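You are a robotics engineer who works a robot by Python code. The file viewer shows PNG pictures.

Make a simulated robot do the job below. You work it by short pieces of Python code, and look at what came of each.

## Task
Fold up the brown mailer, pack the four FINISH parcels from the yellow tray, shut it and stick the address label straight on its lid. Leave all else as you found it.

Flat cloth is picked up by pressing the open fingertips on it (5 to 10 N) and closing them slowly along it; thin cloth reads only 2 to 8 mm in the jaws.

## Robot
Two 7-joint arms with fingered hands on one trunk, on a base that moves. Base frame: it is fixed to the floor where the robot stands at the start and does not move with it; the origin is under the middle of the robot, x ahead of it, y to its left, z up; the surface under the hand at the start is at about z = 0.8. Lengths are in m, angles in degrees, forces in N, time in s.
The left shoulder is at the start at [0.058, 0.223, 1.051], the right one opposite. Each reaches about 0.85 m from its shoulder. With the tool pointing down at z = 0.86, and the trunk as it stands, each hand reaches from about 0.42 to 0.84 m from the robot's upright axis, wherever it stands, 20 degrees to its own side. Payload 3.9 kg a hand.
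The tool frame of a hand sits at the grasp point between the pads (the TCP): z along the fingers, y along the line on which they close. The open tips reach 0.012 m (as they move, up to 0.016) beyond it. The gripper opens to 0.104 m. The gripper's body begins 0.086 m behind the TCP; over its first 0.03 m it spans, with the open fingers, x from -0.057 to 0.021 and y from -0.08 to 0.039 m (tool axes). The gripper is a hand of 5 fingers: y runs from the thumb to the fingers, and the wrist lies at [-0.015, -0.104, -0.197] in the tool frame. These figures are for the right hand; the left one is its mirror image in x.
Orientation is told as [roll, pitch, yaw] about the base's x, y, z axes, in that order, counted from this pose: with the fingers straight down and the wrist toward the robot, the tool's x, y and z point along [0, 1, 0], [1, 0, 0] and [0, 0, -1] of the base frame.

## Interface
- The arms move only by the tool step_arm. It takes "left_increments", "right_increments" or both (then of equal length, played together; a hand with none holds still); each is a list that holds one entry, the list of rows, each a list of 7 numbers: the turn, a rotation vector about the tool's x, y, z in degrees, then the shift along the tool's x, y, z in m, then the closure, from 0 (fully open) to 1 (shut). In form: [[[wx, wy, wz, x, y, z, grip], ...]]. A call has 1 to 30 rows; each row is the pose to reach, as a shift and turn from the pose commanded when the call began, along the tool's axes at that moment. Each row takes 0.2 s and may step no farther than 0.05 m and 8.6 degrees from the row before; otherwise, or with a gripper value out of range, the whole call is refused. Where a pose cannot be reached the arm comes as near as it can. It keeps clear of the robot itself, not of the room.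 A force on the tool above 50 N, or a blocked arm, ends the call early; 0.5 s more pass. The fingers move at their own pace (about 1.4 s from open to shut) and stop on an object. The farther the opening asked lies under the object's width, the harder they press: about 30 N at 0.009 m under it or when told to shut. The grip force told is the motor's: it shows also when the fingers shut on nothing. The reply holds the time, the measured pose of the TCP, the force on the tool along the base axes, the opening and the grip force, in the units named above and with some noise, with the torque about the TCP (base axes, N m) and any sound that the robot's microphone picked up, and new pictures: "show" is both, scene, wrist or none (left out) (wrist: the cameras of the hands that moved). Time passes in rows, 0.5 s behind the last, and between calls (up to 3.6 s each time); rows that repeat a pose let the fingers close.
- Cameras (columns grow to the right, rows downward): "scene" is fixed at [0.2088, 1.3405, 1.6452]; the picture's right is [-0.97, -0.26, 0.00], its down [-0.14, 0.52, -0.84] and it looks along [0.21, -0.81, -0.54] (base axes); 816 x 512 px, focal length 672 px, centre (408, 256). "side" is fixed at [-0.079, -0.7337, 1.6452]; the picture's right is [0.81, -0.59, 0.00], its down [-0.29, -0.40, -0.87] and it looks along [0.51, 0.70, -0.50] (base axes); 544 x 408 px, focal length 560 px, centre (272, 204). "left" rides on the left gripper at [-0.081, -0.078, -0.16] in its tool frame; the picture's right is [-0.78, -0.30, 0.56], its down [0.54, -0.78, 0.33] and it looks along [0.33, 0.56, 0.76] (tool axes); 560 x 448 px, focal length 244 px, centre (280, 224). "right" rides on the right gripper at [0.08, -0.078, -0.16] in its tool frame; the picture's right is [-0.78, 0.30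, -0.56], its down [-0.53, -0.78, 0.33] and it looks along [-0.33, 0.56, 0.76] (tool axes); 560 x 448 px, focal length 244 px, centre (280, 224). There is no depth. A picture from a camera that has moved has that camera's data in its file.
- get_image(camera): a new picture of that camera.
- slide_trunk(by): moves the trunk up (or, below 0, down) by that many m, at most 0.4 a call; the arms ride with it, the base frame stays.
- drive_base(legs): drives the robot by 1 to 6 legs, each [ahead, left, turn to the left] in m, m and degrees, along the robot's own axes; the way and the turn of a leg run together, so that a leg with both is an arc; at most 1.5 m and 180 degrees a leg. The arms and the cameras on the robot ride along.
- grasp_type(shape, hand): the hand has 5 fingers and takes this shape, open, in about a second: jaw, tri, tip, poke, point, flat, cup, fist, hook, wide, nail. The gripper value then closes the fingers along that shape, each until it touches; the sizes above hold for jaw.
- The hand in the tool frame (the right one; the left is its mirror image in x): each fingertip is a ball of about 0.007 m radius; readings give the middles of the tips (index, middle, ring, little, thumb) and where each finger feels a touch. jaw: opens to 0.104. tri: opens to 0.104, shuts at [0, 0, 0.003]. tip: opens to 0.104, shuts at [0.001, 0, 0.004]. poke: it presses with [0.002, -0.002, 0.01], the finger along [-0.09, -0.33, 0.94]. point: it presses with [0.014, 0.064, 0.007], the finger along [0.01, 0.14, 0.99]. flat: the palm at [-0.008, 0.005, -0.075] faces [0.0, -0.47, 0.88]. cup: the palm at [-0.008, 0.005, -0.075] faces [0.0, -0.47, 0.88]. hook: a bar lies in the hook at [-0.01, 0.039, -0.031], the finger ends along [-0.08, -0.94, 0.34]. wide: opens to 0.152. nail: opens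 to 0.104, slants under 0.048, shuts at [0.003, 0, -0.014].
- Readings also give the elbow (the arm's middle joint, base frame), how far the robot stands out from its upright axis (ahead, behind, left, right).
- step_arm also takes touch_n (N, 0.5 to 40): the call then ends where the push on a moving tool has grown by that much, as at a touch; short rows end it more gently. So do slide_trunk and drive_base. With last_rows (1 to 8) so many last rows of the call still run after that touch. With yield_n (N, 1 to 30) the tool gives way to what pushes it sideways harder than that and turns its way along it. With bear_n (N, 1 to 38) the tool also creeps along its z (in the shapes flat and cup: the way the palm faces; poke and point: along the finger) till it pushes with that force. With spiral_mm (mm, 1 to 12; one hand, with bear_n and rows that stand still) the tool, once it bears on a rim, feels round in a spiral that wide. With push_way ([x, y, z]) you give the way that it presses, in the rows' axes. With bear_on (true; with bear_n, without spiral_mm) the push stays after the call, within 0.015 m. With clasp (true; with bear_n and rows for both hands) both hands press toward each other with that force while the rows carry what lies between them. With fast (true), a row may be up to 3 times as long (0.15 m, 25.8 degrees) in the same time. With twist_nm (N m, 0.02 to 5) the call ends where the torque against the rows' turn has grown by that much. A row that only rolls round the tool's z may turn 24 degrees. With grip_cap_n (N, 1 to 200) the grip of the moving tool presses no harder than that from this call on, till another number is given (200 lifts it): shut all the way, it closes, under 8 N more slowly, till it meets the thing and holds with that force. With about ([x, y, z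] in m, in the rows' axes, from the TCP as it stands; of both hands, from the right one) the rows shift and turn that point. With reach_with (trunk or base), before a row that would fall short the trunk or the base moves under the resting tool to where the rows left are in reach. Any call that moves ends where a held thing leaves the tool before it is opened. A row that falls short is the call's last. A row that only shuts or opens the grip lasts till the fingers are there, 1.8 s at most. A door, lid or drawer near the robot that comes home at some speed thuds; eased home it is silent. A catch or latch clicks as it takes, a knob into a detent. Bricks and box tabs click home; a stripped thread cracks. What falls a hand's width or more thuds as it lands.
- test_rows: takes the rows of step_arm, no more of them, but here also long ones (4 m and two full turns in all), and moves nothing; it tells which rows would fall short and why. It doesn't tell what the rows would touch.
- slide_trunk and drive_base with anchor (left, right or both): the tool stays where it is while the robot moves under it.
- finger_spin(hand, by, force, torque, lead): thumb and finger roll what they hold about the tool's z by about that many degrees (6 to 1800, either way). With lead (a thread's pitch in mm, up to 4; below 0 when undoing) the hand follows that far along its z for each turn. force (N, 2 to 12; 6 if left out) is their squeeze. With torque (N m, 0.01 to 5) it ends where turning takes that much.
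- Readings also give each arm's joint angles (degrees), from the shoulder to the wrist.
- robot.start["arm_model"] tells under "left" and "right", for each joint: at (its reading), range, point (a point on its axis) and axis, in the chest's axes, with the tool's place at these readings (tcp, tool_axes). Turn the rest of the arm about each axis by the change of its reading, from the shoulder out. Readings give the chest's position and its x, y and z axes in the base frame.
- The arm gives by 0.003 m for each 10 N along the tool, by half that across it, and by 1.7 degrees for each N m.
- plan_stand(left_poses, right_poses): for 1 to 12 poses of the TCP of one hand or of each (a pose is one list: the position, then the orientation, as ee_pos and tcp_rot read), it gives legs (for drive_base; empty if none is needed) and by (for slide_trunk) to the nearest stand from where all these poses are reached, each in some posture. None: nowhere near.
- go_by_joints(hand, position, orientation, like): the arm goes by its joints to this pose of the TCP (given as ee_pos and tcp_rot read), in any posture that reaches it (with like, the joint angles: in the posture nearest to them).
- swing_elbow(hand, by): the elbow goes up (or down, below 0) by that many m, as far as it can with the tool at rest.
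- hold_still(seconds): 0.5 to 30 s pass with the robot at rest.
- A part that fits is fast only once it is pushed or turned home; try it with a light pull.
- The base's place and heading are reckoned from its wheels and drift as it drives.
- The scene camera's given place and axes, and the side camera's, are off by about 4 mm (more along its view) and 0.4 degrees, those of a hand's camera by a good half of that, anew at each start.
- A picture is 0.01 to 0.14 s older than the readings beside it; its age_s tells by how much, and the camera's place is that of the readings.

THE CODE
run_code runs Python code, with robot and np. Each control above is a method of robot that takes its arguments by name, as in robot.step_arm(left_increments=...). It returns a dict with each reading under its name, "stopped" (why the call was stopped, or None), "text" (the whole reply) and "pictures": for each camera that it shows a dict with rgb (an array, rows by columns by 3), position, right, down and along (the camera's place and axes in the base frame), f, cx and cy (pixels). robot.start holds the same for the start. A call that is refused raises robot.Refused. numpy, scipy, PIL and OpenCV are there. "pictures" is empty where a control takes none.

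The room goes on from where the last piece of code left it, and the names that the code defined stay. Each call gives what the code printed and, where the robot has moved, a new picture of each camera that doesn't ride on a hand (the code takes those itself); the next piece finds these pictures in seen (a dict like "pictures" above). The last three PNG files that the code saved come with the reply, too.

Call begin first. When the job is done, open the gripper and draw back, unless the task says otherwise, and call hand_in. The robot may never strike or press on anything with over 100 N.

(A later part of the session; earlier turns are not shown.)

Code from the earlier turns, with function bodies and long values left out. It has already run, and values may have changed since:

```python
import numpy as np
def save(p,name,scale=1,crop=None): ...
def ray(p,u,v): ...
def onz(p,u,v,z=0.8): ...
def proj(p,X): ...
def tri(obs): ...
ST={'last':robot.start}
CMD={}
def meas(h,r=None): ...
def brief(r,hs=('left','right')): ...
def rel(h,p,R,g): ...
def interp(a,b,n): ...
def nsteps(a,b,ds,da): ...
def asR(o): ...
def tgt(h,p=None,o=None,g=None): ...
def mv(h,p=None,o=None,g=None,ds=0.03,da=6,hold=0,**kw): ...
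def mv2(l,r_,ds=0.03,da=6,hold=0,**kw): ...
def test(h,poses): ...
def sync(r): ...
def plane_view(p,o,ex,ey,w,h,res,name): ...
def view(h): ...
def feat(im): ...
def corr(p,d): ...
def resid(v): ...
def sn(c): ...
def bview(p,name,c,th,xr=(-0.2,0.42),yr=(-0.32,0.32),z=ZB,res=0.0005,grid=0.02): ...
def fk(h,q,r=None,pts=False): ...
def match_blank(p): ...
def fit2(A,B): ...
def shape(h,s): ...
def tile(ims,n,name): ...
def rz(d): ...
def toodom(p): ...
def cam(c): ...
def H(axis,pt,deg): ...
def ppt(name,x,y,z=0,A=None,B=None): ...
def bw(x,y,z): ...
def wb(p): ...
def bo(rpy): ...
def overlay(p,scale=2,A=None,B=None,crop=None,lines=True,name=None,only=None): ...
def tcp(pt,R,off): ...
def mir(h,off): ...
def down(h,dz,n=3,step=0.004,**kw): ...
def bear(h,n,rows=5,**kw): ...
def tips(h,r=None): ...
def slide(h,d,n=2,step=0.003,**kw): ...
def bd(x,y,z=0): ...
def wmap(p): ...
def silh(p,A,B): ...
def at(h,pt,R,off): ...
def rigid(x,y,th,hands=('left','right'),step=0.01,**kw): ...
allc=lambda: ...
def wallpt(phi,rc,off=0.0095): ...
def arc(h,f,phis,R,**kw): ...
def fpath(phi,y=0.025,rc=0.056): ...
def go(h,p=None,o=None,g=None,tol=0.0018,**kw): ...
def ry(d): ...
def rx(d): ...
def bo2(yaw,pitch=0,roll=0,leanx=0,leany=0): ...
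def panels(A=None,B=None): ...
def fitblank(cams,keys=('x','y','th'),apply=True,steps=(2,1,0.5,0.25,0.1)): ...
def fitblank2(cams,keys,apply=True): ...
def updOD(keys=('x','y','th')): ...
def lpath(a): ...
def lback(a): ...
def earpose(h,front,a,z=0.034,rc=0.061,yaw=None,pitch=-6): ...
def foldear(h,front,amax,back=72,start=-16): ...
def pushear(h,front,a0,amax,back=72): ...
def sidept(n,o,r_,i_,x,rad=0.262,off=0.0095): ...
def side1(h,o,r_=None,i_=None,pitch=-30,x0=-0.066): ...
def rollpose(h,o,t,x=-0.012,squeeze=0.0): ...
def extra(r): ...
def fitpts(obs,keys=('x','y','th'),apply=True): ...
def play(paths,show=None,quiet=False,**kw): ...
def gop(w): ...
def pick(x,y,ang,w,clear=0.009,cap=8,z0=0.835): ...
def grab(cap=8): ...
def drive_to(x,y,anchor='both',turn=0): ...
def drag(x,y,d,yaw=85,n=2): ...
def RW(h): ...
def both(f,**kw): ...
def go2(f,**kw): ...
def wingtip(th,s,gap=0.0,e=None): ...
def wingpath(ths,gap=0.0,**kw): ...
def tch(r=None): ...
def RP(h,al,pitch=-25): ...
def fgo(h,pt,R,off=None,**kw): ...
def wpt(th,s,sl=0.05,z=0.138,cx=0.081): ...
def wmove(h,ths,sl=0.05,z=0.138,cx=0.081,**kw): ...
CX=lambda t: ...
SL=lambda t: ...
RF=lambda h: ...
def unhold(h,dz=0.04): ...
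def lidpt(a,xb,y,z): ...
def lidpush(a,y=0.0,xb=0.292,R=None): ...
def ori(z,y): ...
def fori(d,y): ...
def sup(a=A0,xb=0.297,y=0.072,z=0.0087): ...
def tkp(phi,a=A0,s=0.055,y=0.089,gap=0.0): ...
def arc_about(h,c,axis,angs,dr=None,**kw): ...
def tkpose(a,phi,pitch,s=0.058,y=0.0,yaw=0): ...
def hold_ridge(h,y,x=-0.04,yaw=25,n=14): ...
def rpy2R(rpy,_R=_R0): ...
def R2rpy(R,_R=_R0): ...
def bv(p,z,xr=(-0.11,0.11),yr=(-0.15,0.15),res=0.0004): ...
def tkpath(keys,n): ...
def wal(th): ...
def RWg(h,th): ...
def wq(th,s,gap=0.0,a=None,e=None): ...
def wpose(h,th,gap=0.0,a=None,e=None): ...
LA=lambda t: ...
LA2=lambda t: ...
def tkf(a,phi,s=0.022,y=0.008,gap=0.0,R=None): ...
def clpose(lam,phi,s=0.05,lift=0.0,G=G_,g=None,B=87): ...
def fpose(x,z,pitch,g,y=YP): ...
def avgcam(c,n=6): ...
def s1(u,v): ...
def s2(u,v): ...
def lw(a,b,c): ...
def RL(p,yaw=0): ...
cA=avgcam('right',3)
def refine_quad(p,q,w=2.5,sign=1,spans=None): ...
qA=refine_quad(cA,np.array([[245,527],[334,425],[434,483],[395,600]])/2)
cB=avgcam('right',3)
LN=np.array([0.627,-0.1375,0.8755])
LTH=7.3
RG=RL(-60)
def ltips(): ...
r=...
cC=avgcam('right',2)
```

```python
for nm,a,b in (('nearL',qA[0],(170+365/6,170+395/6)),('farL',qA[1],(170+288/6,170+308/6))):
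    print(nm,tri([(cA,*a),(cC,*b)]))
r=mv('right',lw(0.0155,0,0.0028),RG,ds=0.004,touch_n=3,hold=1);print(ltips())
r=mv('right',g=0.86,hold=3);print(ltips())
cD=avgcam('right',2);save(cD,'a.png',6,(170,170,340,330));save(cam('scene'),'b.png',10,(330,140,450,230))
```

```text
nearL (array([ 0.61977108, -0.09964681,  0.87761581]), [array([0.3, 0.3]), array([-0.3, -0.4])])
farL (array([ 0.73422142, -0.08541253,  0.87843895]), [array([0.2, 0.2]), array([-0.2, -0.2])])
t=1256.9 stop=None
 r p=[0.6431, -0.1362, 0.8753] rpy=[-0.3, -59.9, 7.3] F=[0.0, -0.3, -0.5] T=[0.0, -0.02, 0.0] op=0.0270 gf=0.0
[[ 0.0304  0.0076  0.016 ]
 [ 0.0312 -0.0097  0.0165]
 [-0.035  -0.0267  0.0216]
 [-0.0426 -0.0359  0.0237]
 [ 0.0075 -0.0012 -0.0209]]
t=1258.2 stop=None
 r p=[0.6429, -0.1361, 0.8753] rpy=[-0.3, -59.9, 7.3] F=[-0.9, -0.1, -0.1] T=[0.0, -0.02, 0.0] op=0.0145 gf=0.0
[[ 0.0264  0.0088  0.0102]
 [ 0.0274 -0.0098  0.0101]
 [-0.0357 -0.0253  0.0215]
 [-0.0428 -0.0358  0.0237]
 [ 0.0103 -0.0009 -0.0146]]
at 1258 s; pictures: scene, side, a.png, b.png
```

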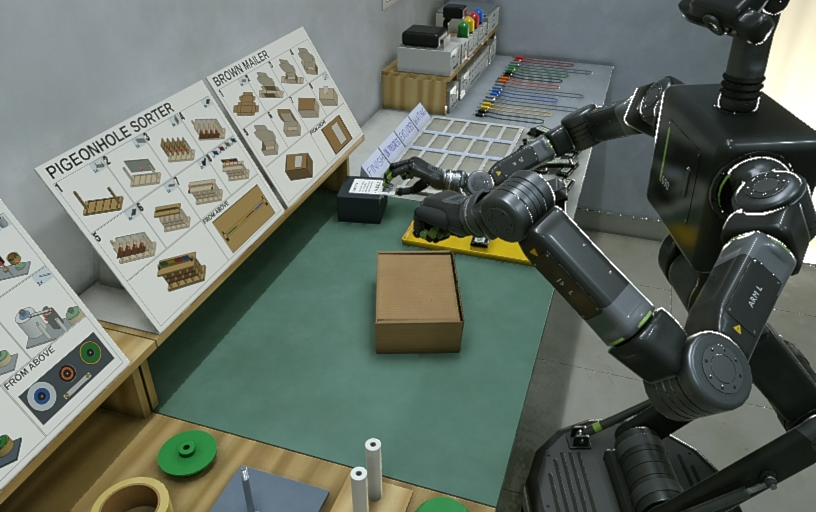

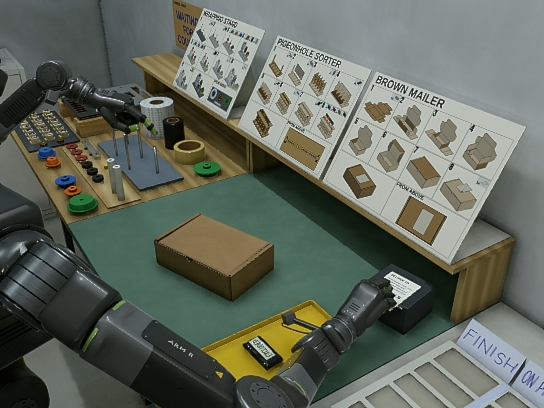

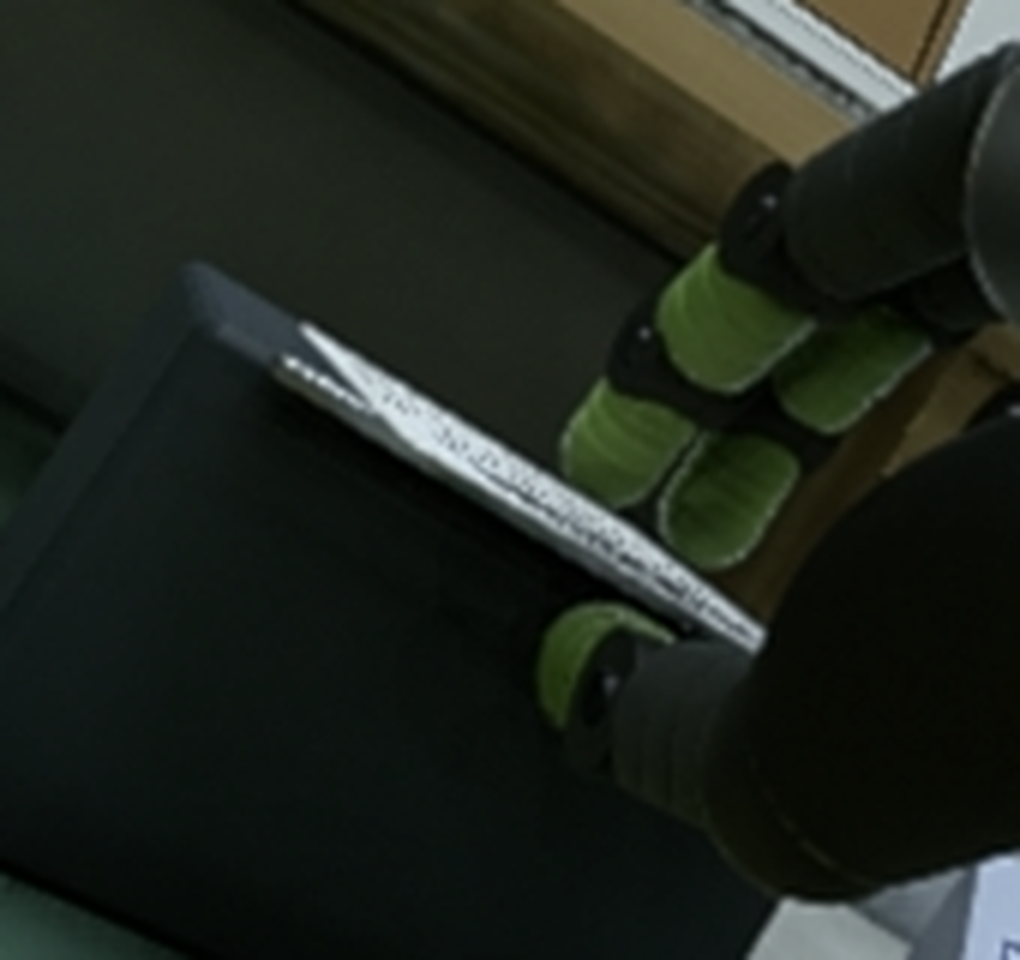

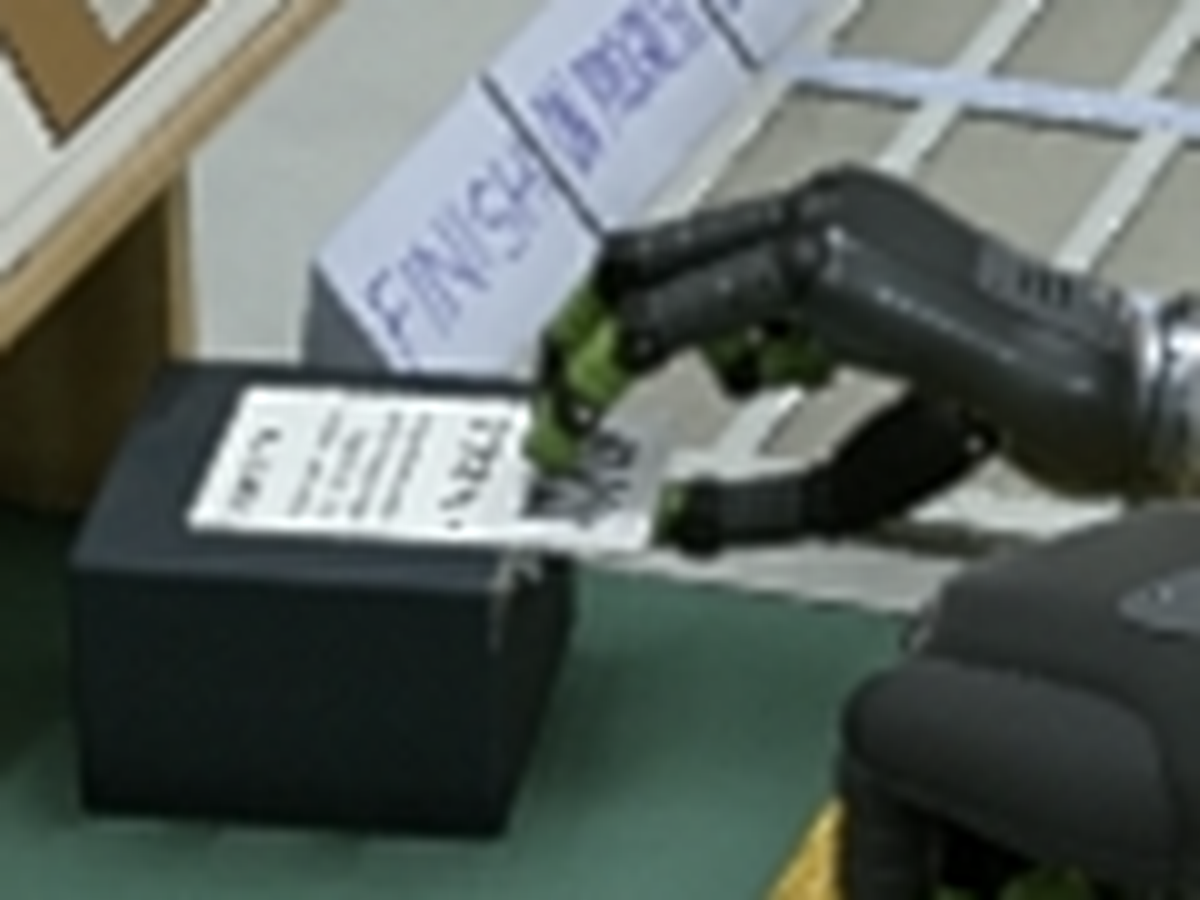

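```python
CMD['right']=meas('right')
r=go('right',lw(0.0155,0,0.003),RG,tol=0.0008);print(ltips())
cD=avgcam('right',2);save(cD,'a.png',8,(200,190,330,310))
r=mv('right',g=1.0,hold=6,grip_cap_n=7);print(ltips(),r.get('right_touch'))
cE=avgcam('right',2);save(cE,'b.png',8,(200,190,330,310));save(cam('scene'),'c.png',10,(330,140,450,230))
```

```text
t=1259.2 stop=None
 r p=[0.6403, -0.1361, 0.8805] rpy=[1.0, -60.4, 6.9] F=[-0.5, -0.1, -0.6] T=[-0.02, -0.02, 0.01] op=0.0155 gf=0.2
[[ 0.0236  0.0092  0.0156]
 [ 0.0238 -0.0088  0.0157]
 [-0.0381 -0.0259  0.026 ]
 [-0.0451 -0.0365  0.028 ]
 [ 0.0078 -0.0005 -0.0094]]
t=1261.7 stop=None
 r p=[0.6402, -0.1359, 0.8806] rpy=[0.7, -60.4, 6.9] F=[-0.6, -0.6, 0.6] T=[0.01, -0.19, 0.0] op=0.0038 gf=7.4
 right_touch: [[0.0087, 0.0001, 0.0051], [-0.0059, 0.0022, 0.0095], None, None, [0.0001, -0.0089, -0.0102]]
[[ 0.0184  0.0091  0.0075]
 [ 0.0186 -0.0086  0.009 ]
 [-0.046  -0.0249  0.0313]
 [-0.05   -0.0377  0.0343]
 [ 0.0104 -0.0007 -0.0038]] [[0.0087, 0.0001, 0.0051], [-0.0059, 0.0022, 0.0095], None, None, [0.0001, -0.0089, -0.0102]]
at 1262 s; pictures: scene, side, a.png, b.png, c.png
```

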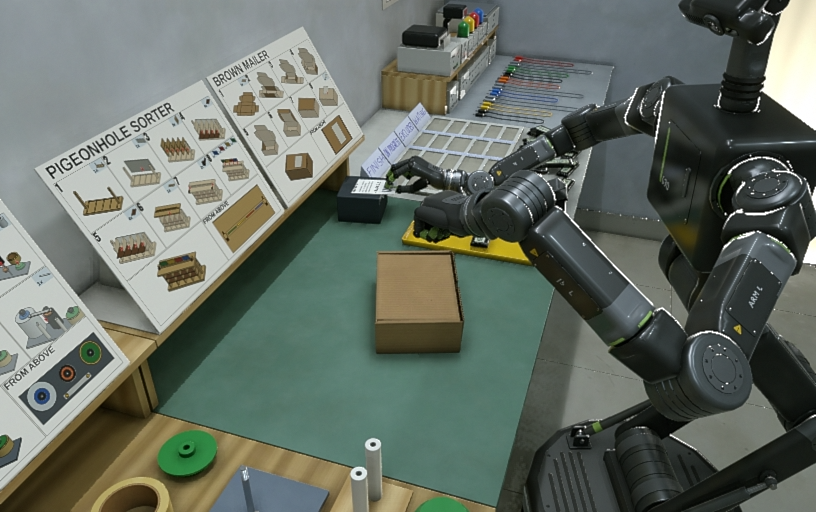

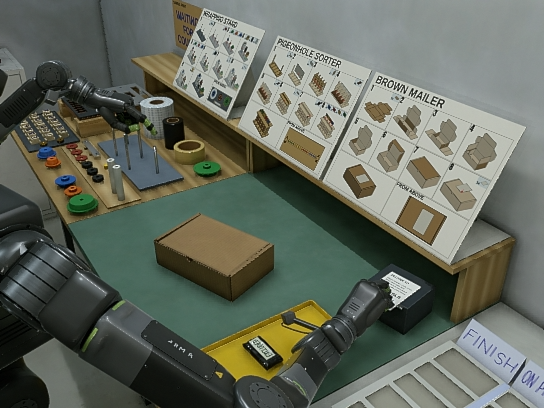

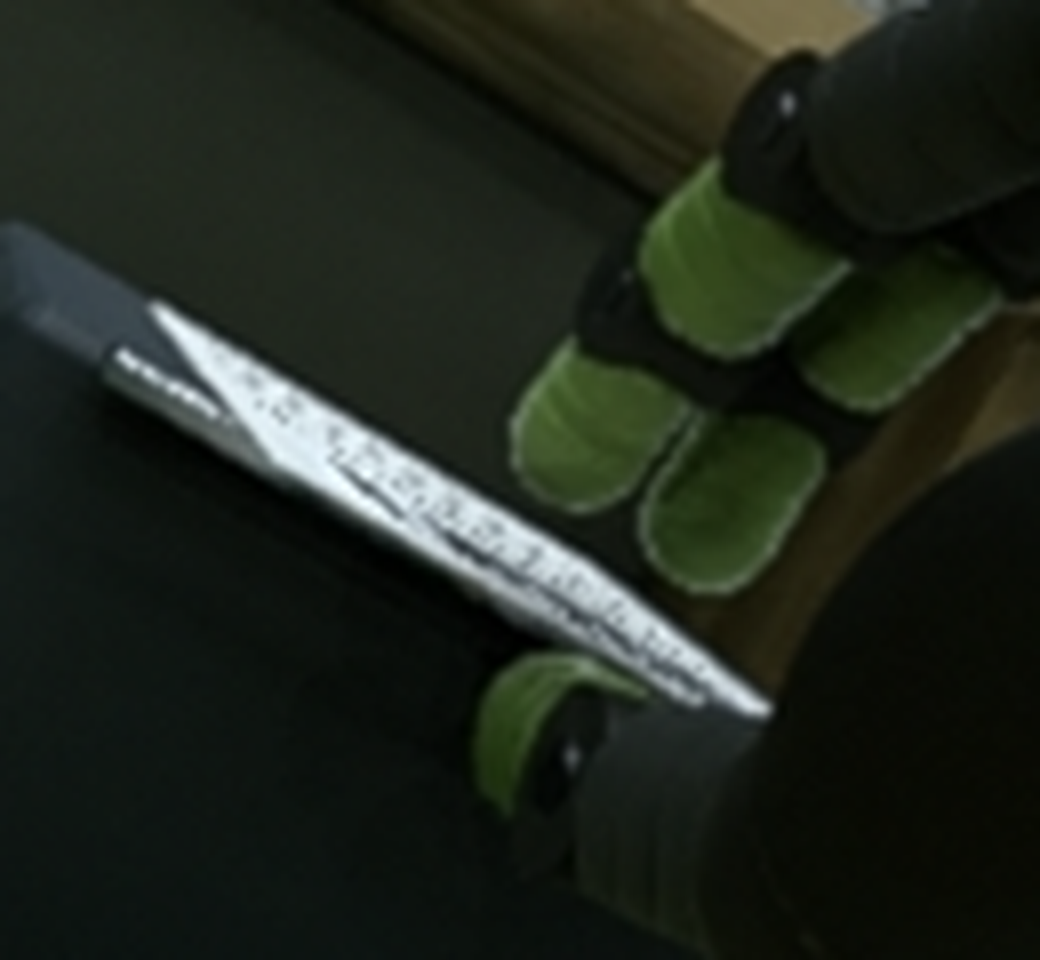

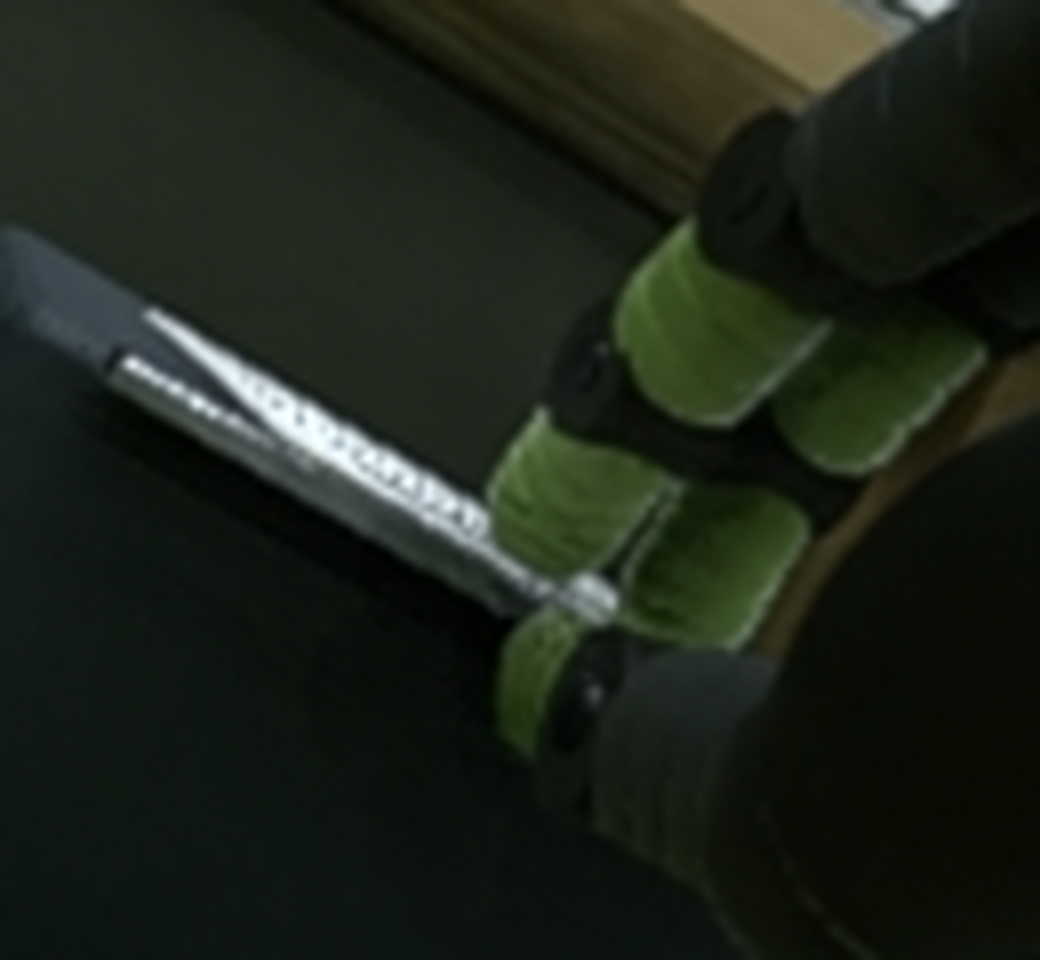

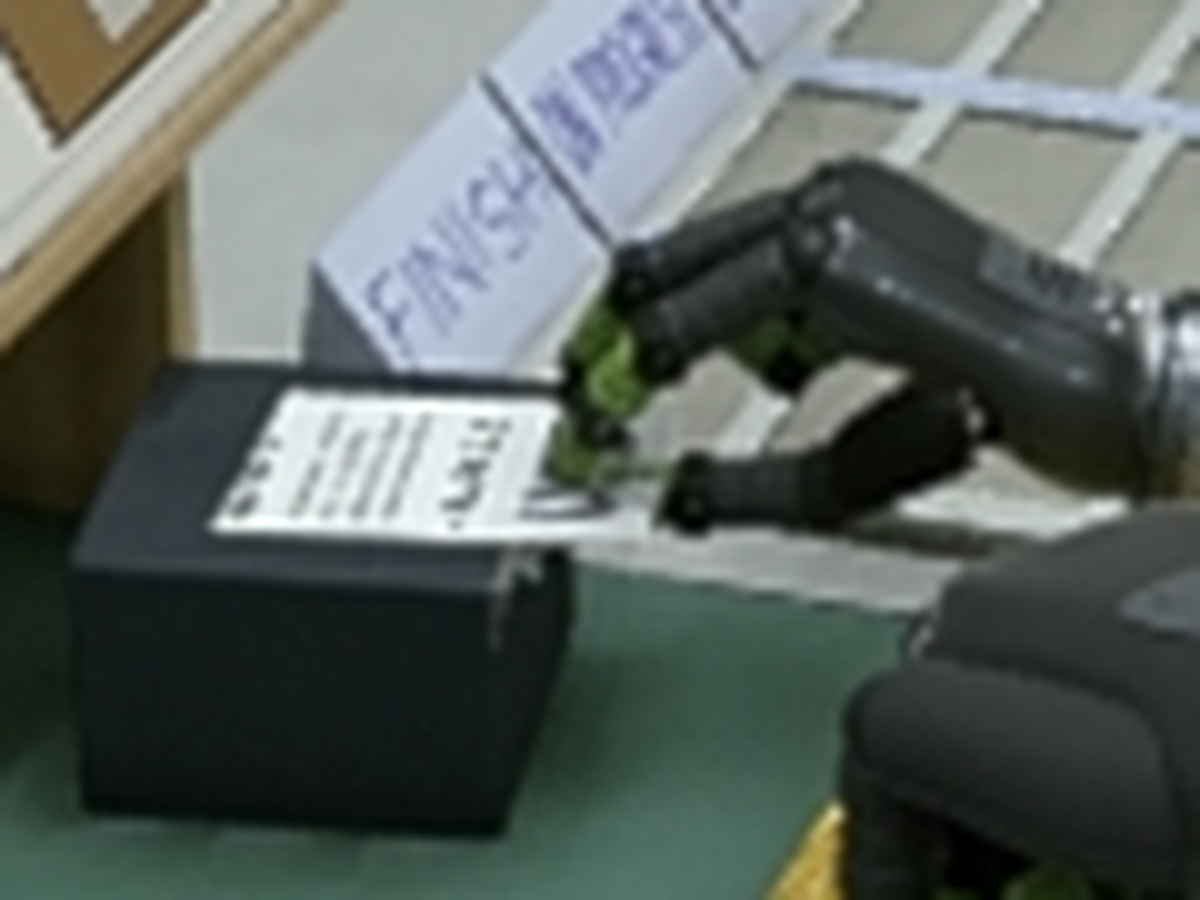

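```python
p0=CMD['right'][0].copy()
r=mv('right',p0+[0,0,0.02],ds=0.003,hold=3,touch_n=6);print(ltips(),r.get('right_touch'))
cE=avgcam('right',2);save(cE,'b.png',6,(170,190,340,340));save(avgcam('scene',3),'c.png',10,(330,140,450,230));save(avgcam('side',3),'a.png',10,(340,245,440,340))
```

```text
t=1264.1 stop=None
 r p=[0.6419, -0.1361, 0.8974] rpy=[0.9, -60.2, 6.9] F=[-0.1, -0.1, 0.0] T=[0.01, -0.03, -0.02] op=0.0035 gf=7.4
 right_touch: [[0.0087, -0.0003, 0.0051], [-0.0095, -0.0007, 0.0049], None, None, [0.0005, -0.0024, 0.0002]]
[[ 0.02    0.0087  0.0243]
 [ 0.0204 -0.0092  0.0239]
 [-0.0431 -0.0254  0.0495]
 [-0.049  -0.0382  0.0514]
 [ 0.0124 -0.0008  0.014 ]] [[0.0087, -0.0003, 0.0051], [-0.0095, -0.0007, 0.0049], None, None, [0.0005, -0.0024, 0.0002]]
at 1264 s; pictures: scene, side, b.png, c.png, a.png
```

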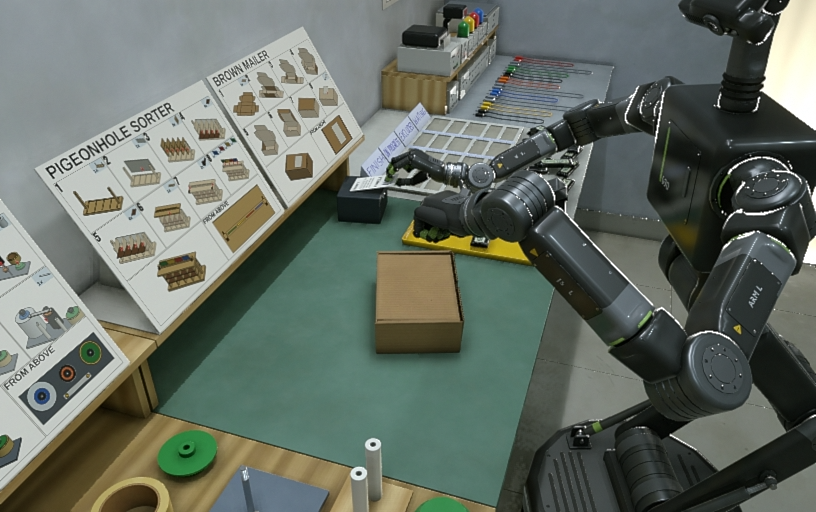

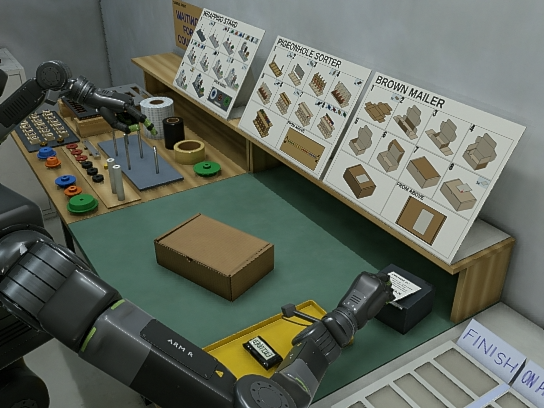

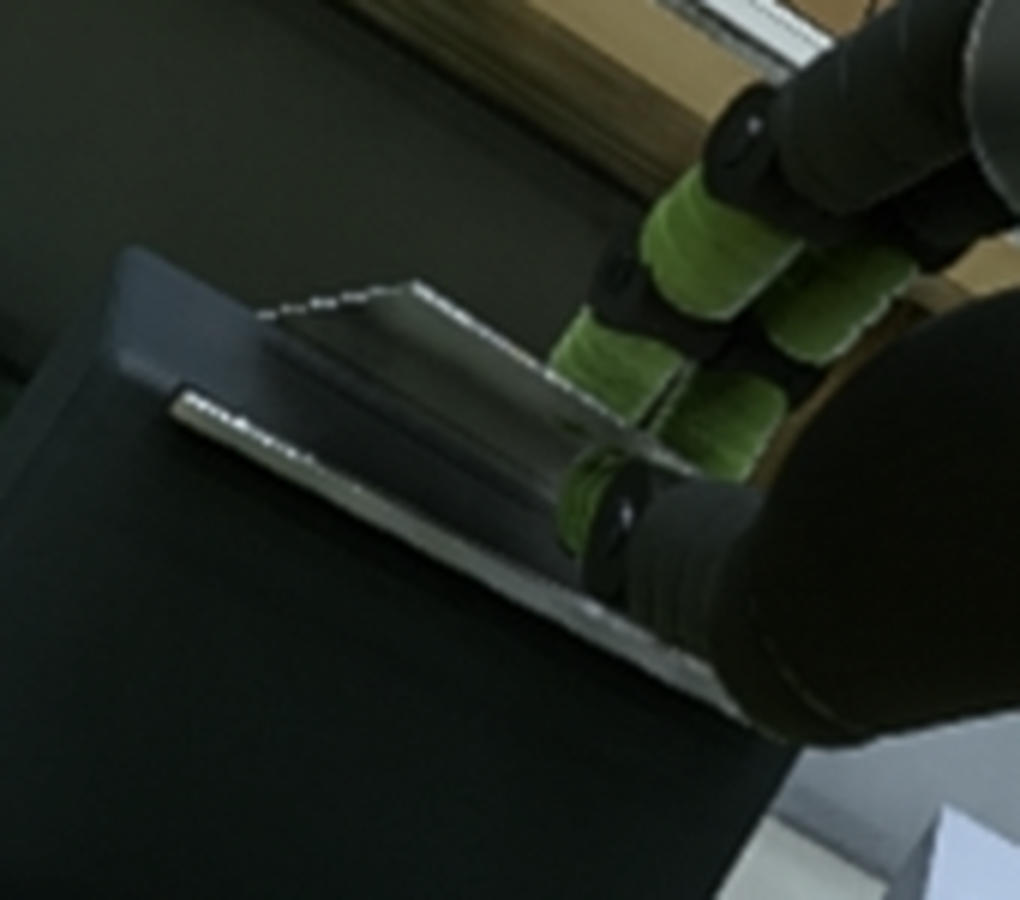

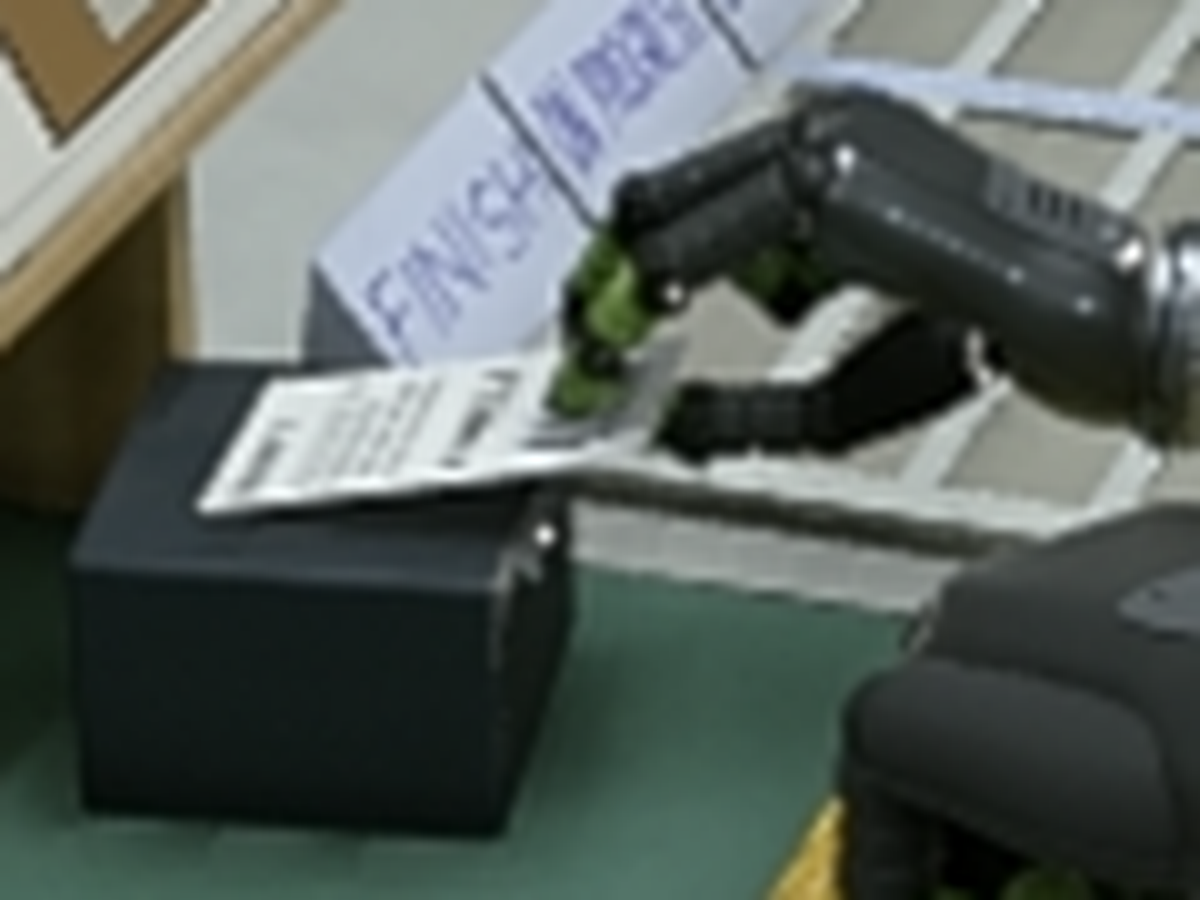

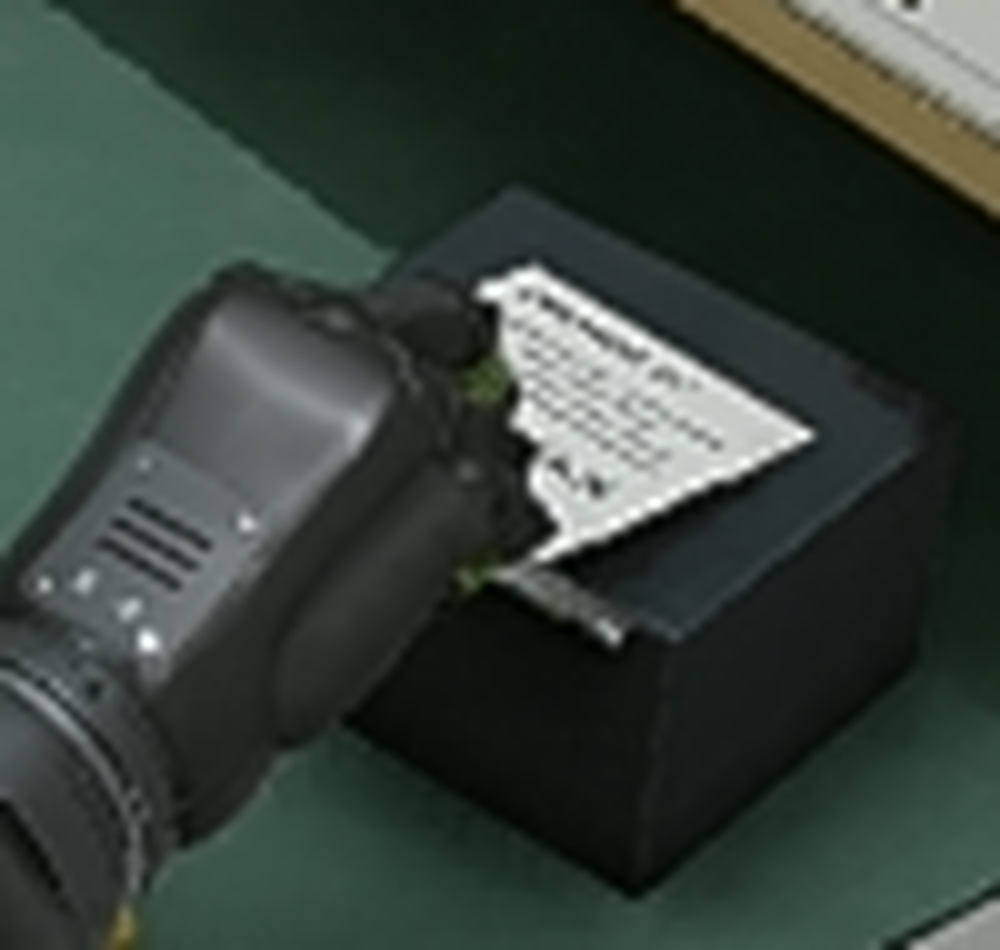

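```python
r=mv('right',p0+[0,0,0.05],ds=0.005,hold=1,touch_n=6)
r=mv('right',p0+rz(LTH)@[-0.03,0,0.09],ds=0.008,hold=4,touch_n=6);print(ltips(),r.get('right_touch'))
cE=avgcam('right',2);sc=avgcam('scene',3);sd=avgcam('side',3)
save(cE,'b.png',6,(170,190,340,340));save(sc,'c.png',10,(330,120,450,230));save(sd,'a.png',10,(330,225,440,340))
```

```text
t=1265.8 stop=None
 r p=[0.6416, -0.1362, 0.928] rpy=[0.9, -60.2, 6.9] F=[-0.2, -0.5, 0.1] T=[0.01, -0.03, 0.02] op=0.0034 gf=6.8
 right_touch: [[0.0089, -0.0003, 0.0025], [-0.0086, -0.0026, 0.0031], None, None, [0.0004, -0.0008, 0.002]]
t=1268.8 stop=None
 r p=[0.6129, -0.1404, 0.9681] rpy=[1.1, -60.3, 6.8] F=[0.1, -0.2, -0.7] T=[0.0, 0.0, -0.02] op=0.0022 gf=7.1
 right_touch: [[0.0093, 0.0003, 0.0026], [-0.0078, -0.0017, 0.0022], None, None, [-0.0014, -0.0012, 0.0025]]
[[-0.0094  0.0084  0.0968]
 [-0.0115 -0.0093  0.0947]
 [-0.0725 -0.027   0.1207]
 [-0.0783 -0.0389  0.1219]
 [-0.0164 -0.0012  0.0857]] [[0.0093, 0.0003, 0.0026], [-0.0078, -0.0017, 0.0022], None, None, [-0.0014, -0.0012, 0.0025]]
at 1269 s; pictures: scene, side, b.png, c.png, a.png
```

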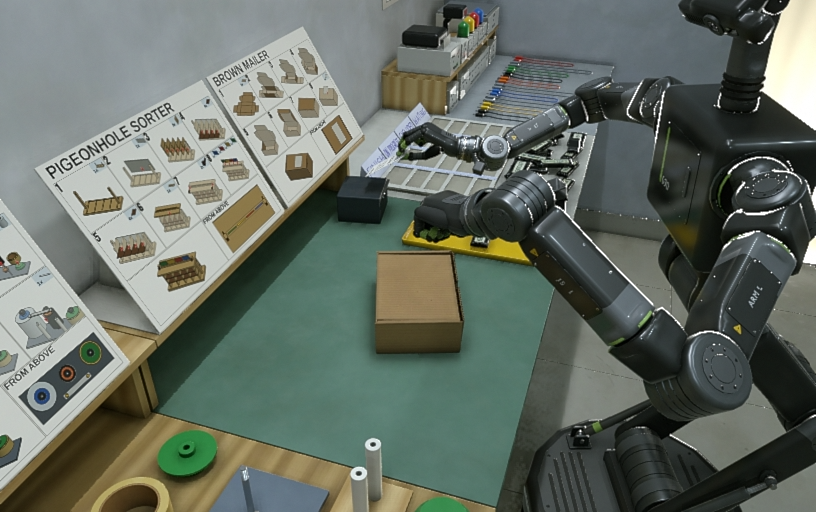

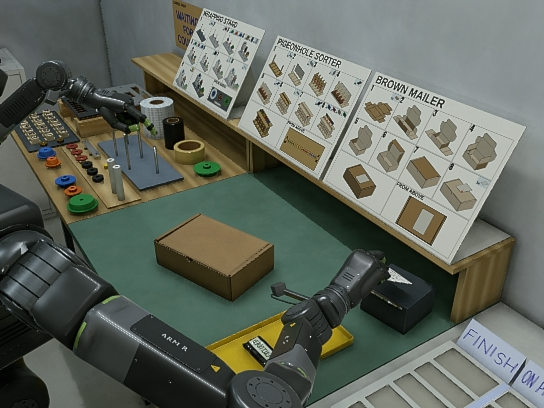

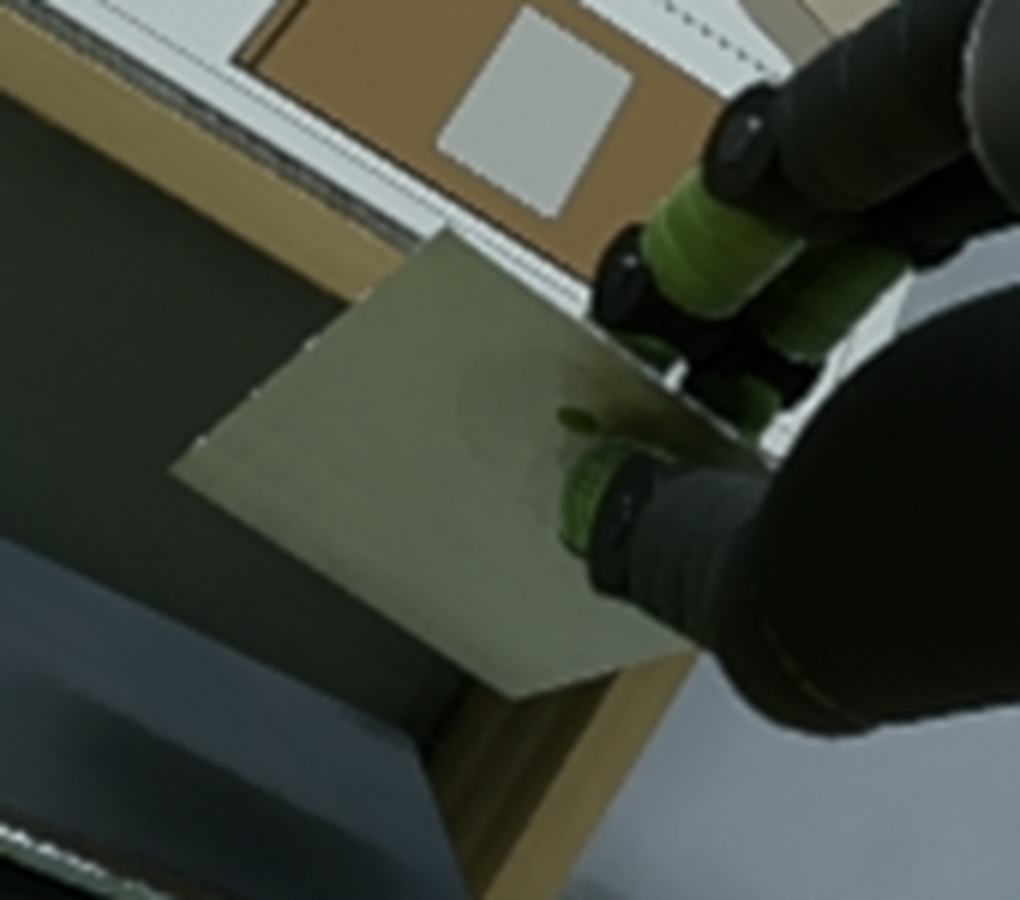

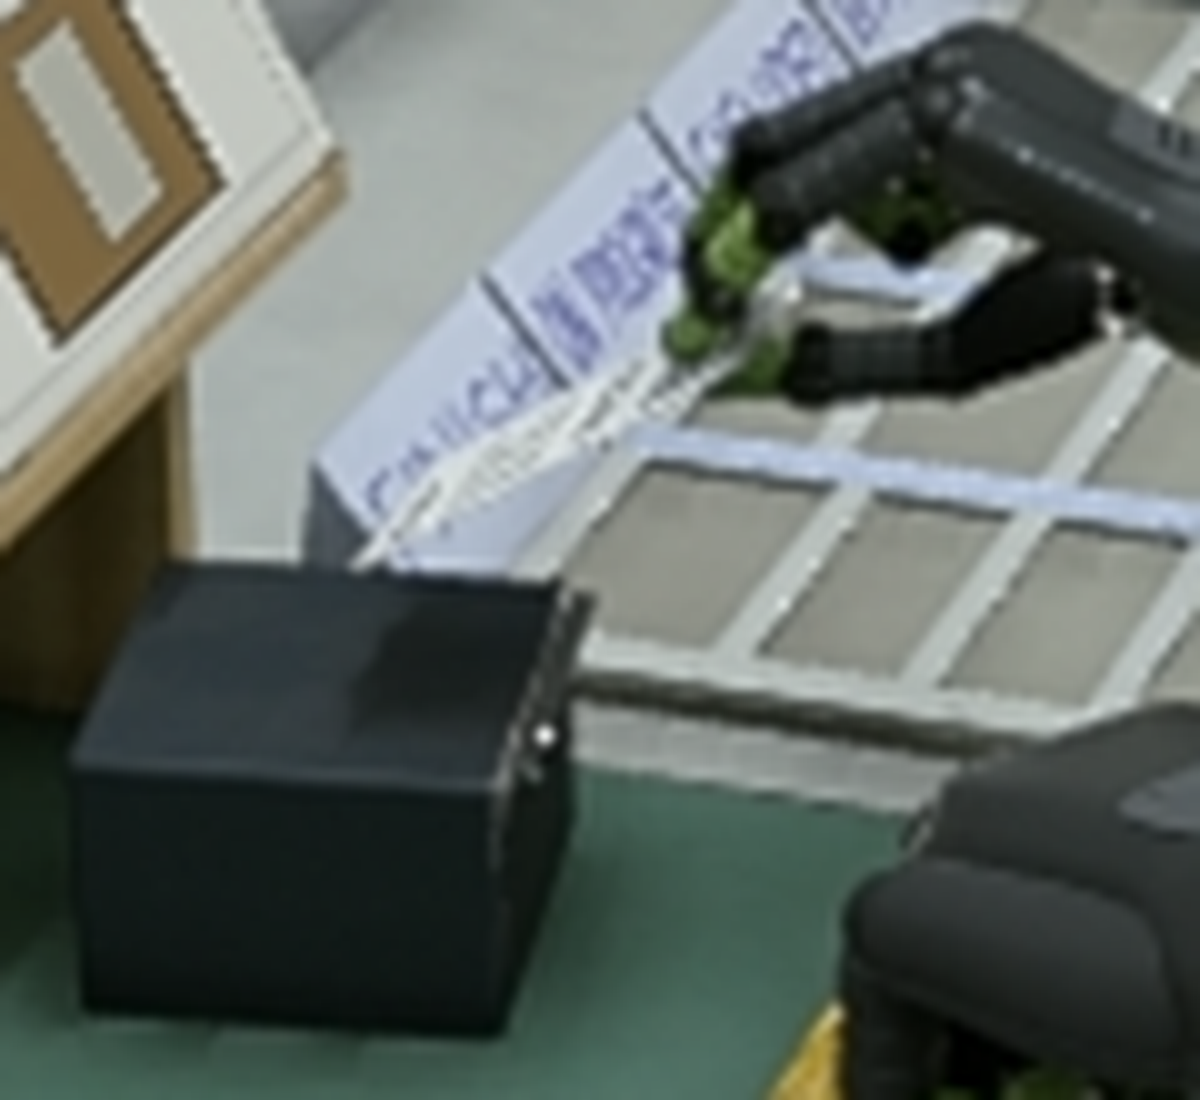

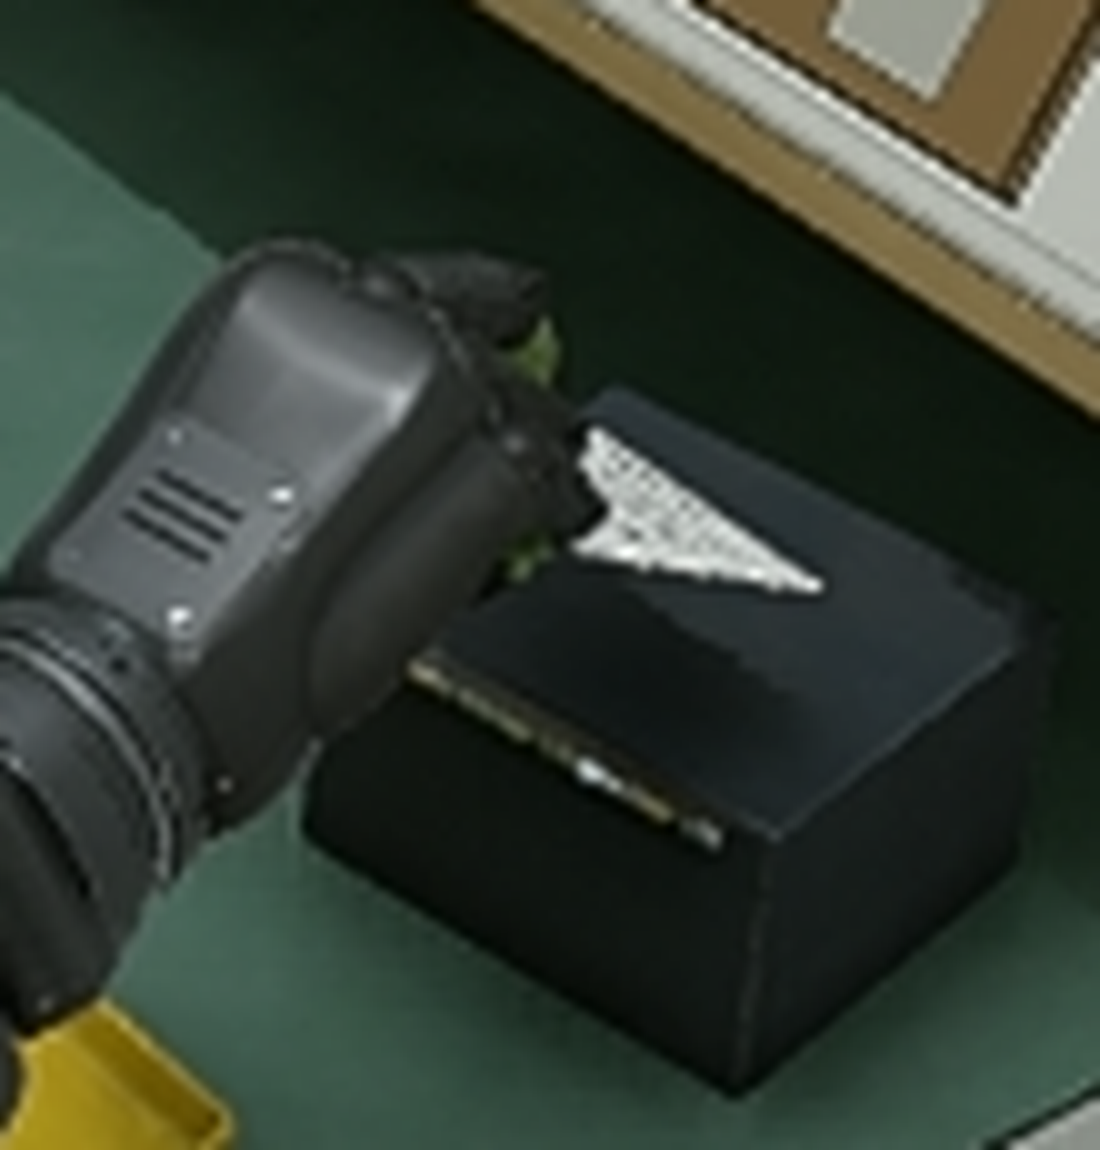

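```python
from scipy.optimize import least_squares
LL,LWD=0.115,0.075
def labpts(v):
    """v: near-edge centre (3), yaw, pitch(down), roll in deg -> nearL, farL, farR, nearR"""
    R=rz(v[3])@ry(v[4])@rx(v[5])
    return np.array([v[:3]+R@np.array(q) for q in ([0,LWD/2,0],[LL,LWD/2,0],[LL,-LWD/2,0],[0,-LWD/2,0])]),R
def fitlab(obs,pinch=None,v0=None):
    p,R=meas('right')
    if v0 is None: v0=np.r_[p,R2rpy(R)[2],35,0]
    def f(v):
        P,Rl=labpts(v);e=[proj(c,P[i])-[u,w] for c,i,u,w in obs];e=list(np.ravel(e))
        if pinch is not None: e.append((pinch-v[:3])@Rl[:,2]/0.001*0.5)
        return e
    s=least_squares(f,v0,x_scale=[.001]*3+[1]*3);return s.x,np.round(s.fun,2)
p,R=meas('right')
ob=[(cE,0,170+447/6,190+227/6),(cE,1,170+168/6,190+468/6),(cE,2,170+517/6,190+700/6)]
v,e=fitlab(ob,pinch=p+R@[0,-0.001,0.0025]);print(np.round(v,4),e,R2rpy(R))
P,Rl=labpts(v);print(np.round((P-p)@R,4))
ob2=ob+[(sc,1,330+352/10,120+572/10),(sd,2,330+828/10,225+588/10)]
v2,e=fitlab(ob2,pinch=p+R@[0,-0.001,0.0025]);print(np.round(v2,4),e)
r=mv('right',[0.56,-0.06,1.01],rz(10)@rpy2R([0,-60,0]),ds=0.015,quiet=True)
r=mv('right',bw(-0.03,-0.02,0.2),bo2(0,-60),ds=0.015,hold=2);print(r['right_elbow'],r['right_joint angles'])
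cs=allc();save(cs[3],'a.png',2);save(cs[2],'b.png',2)
```

```text
[ 0.5935 -0.1423  0.9775  4.8588 31.435   5.3767] [ 0.05 -0.19  0.52  0.48 -0.52 -0.43  0.61] [  1.1 -60.3   6.8]
[[ 0.038   0.0026 -0.0197]
 [ 0.0325 -0.0009  0.0951]
 [-0.0419 -0.0092  0.0913]
 [-0.0364 -0.0057 -0.0235]]
[ 0.5994 -0.1427  0.9773  4.9198 31.9267  5.3239] [-0.38  0.08  0.73  0.5  -1.37 -1.21  1.63 -1.34  0.47  1.87 -0.79]
t=1276.0 stop=None
 r p=[0.4491, 0.2315, 1.0019] rpy=[0.0, -60.2, 16.6] F=[-0.9, 0.4, 0.4] T=[0.01, -0.03, -0.03] op=0.0022 gf=7.4
 right_touch: [[0.0092, 0.0007, 0.0033], [-0.0081, -0.0022, 0.0022], None, None, [-0.0006, -0.0009, 0.0016]]
[0.2393, -0.1414, 0.9322] [40.7, 24.9, -67.5, 120.1, -46.2, -75.3, 74.0]
at 1276 s; pictures: scene, side, a.png, b.png
```

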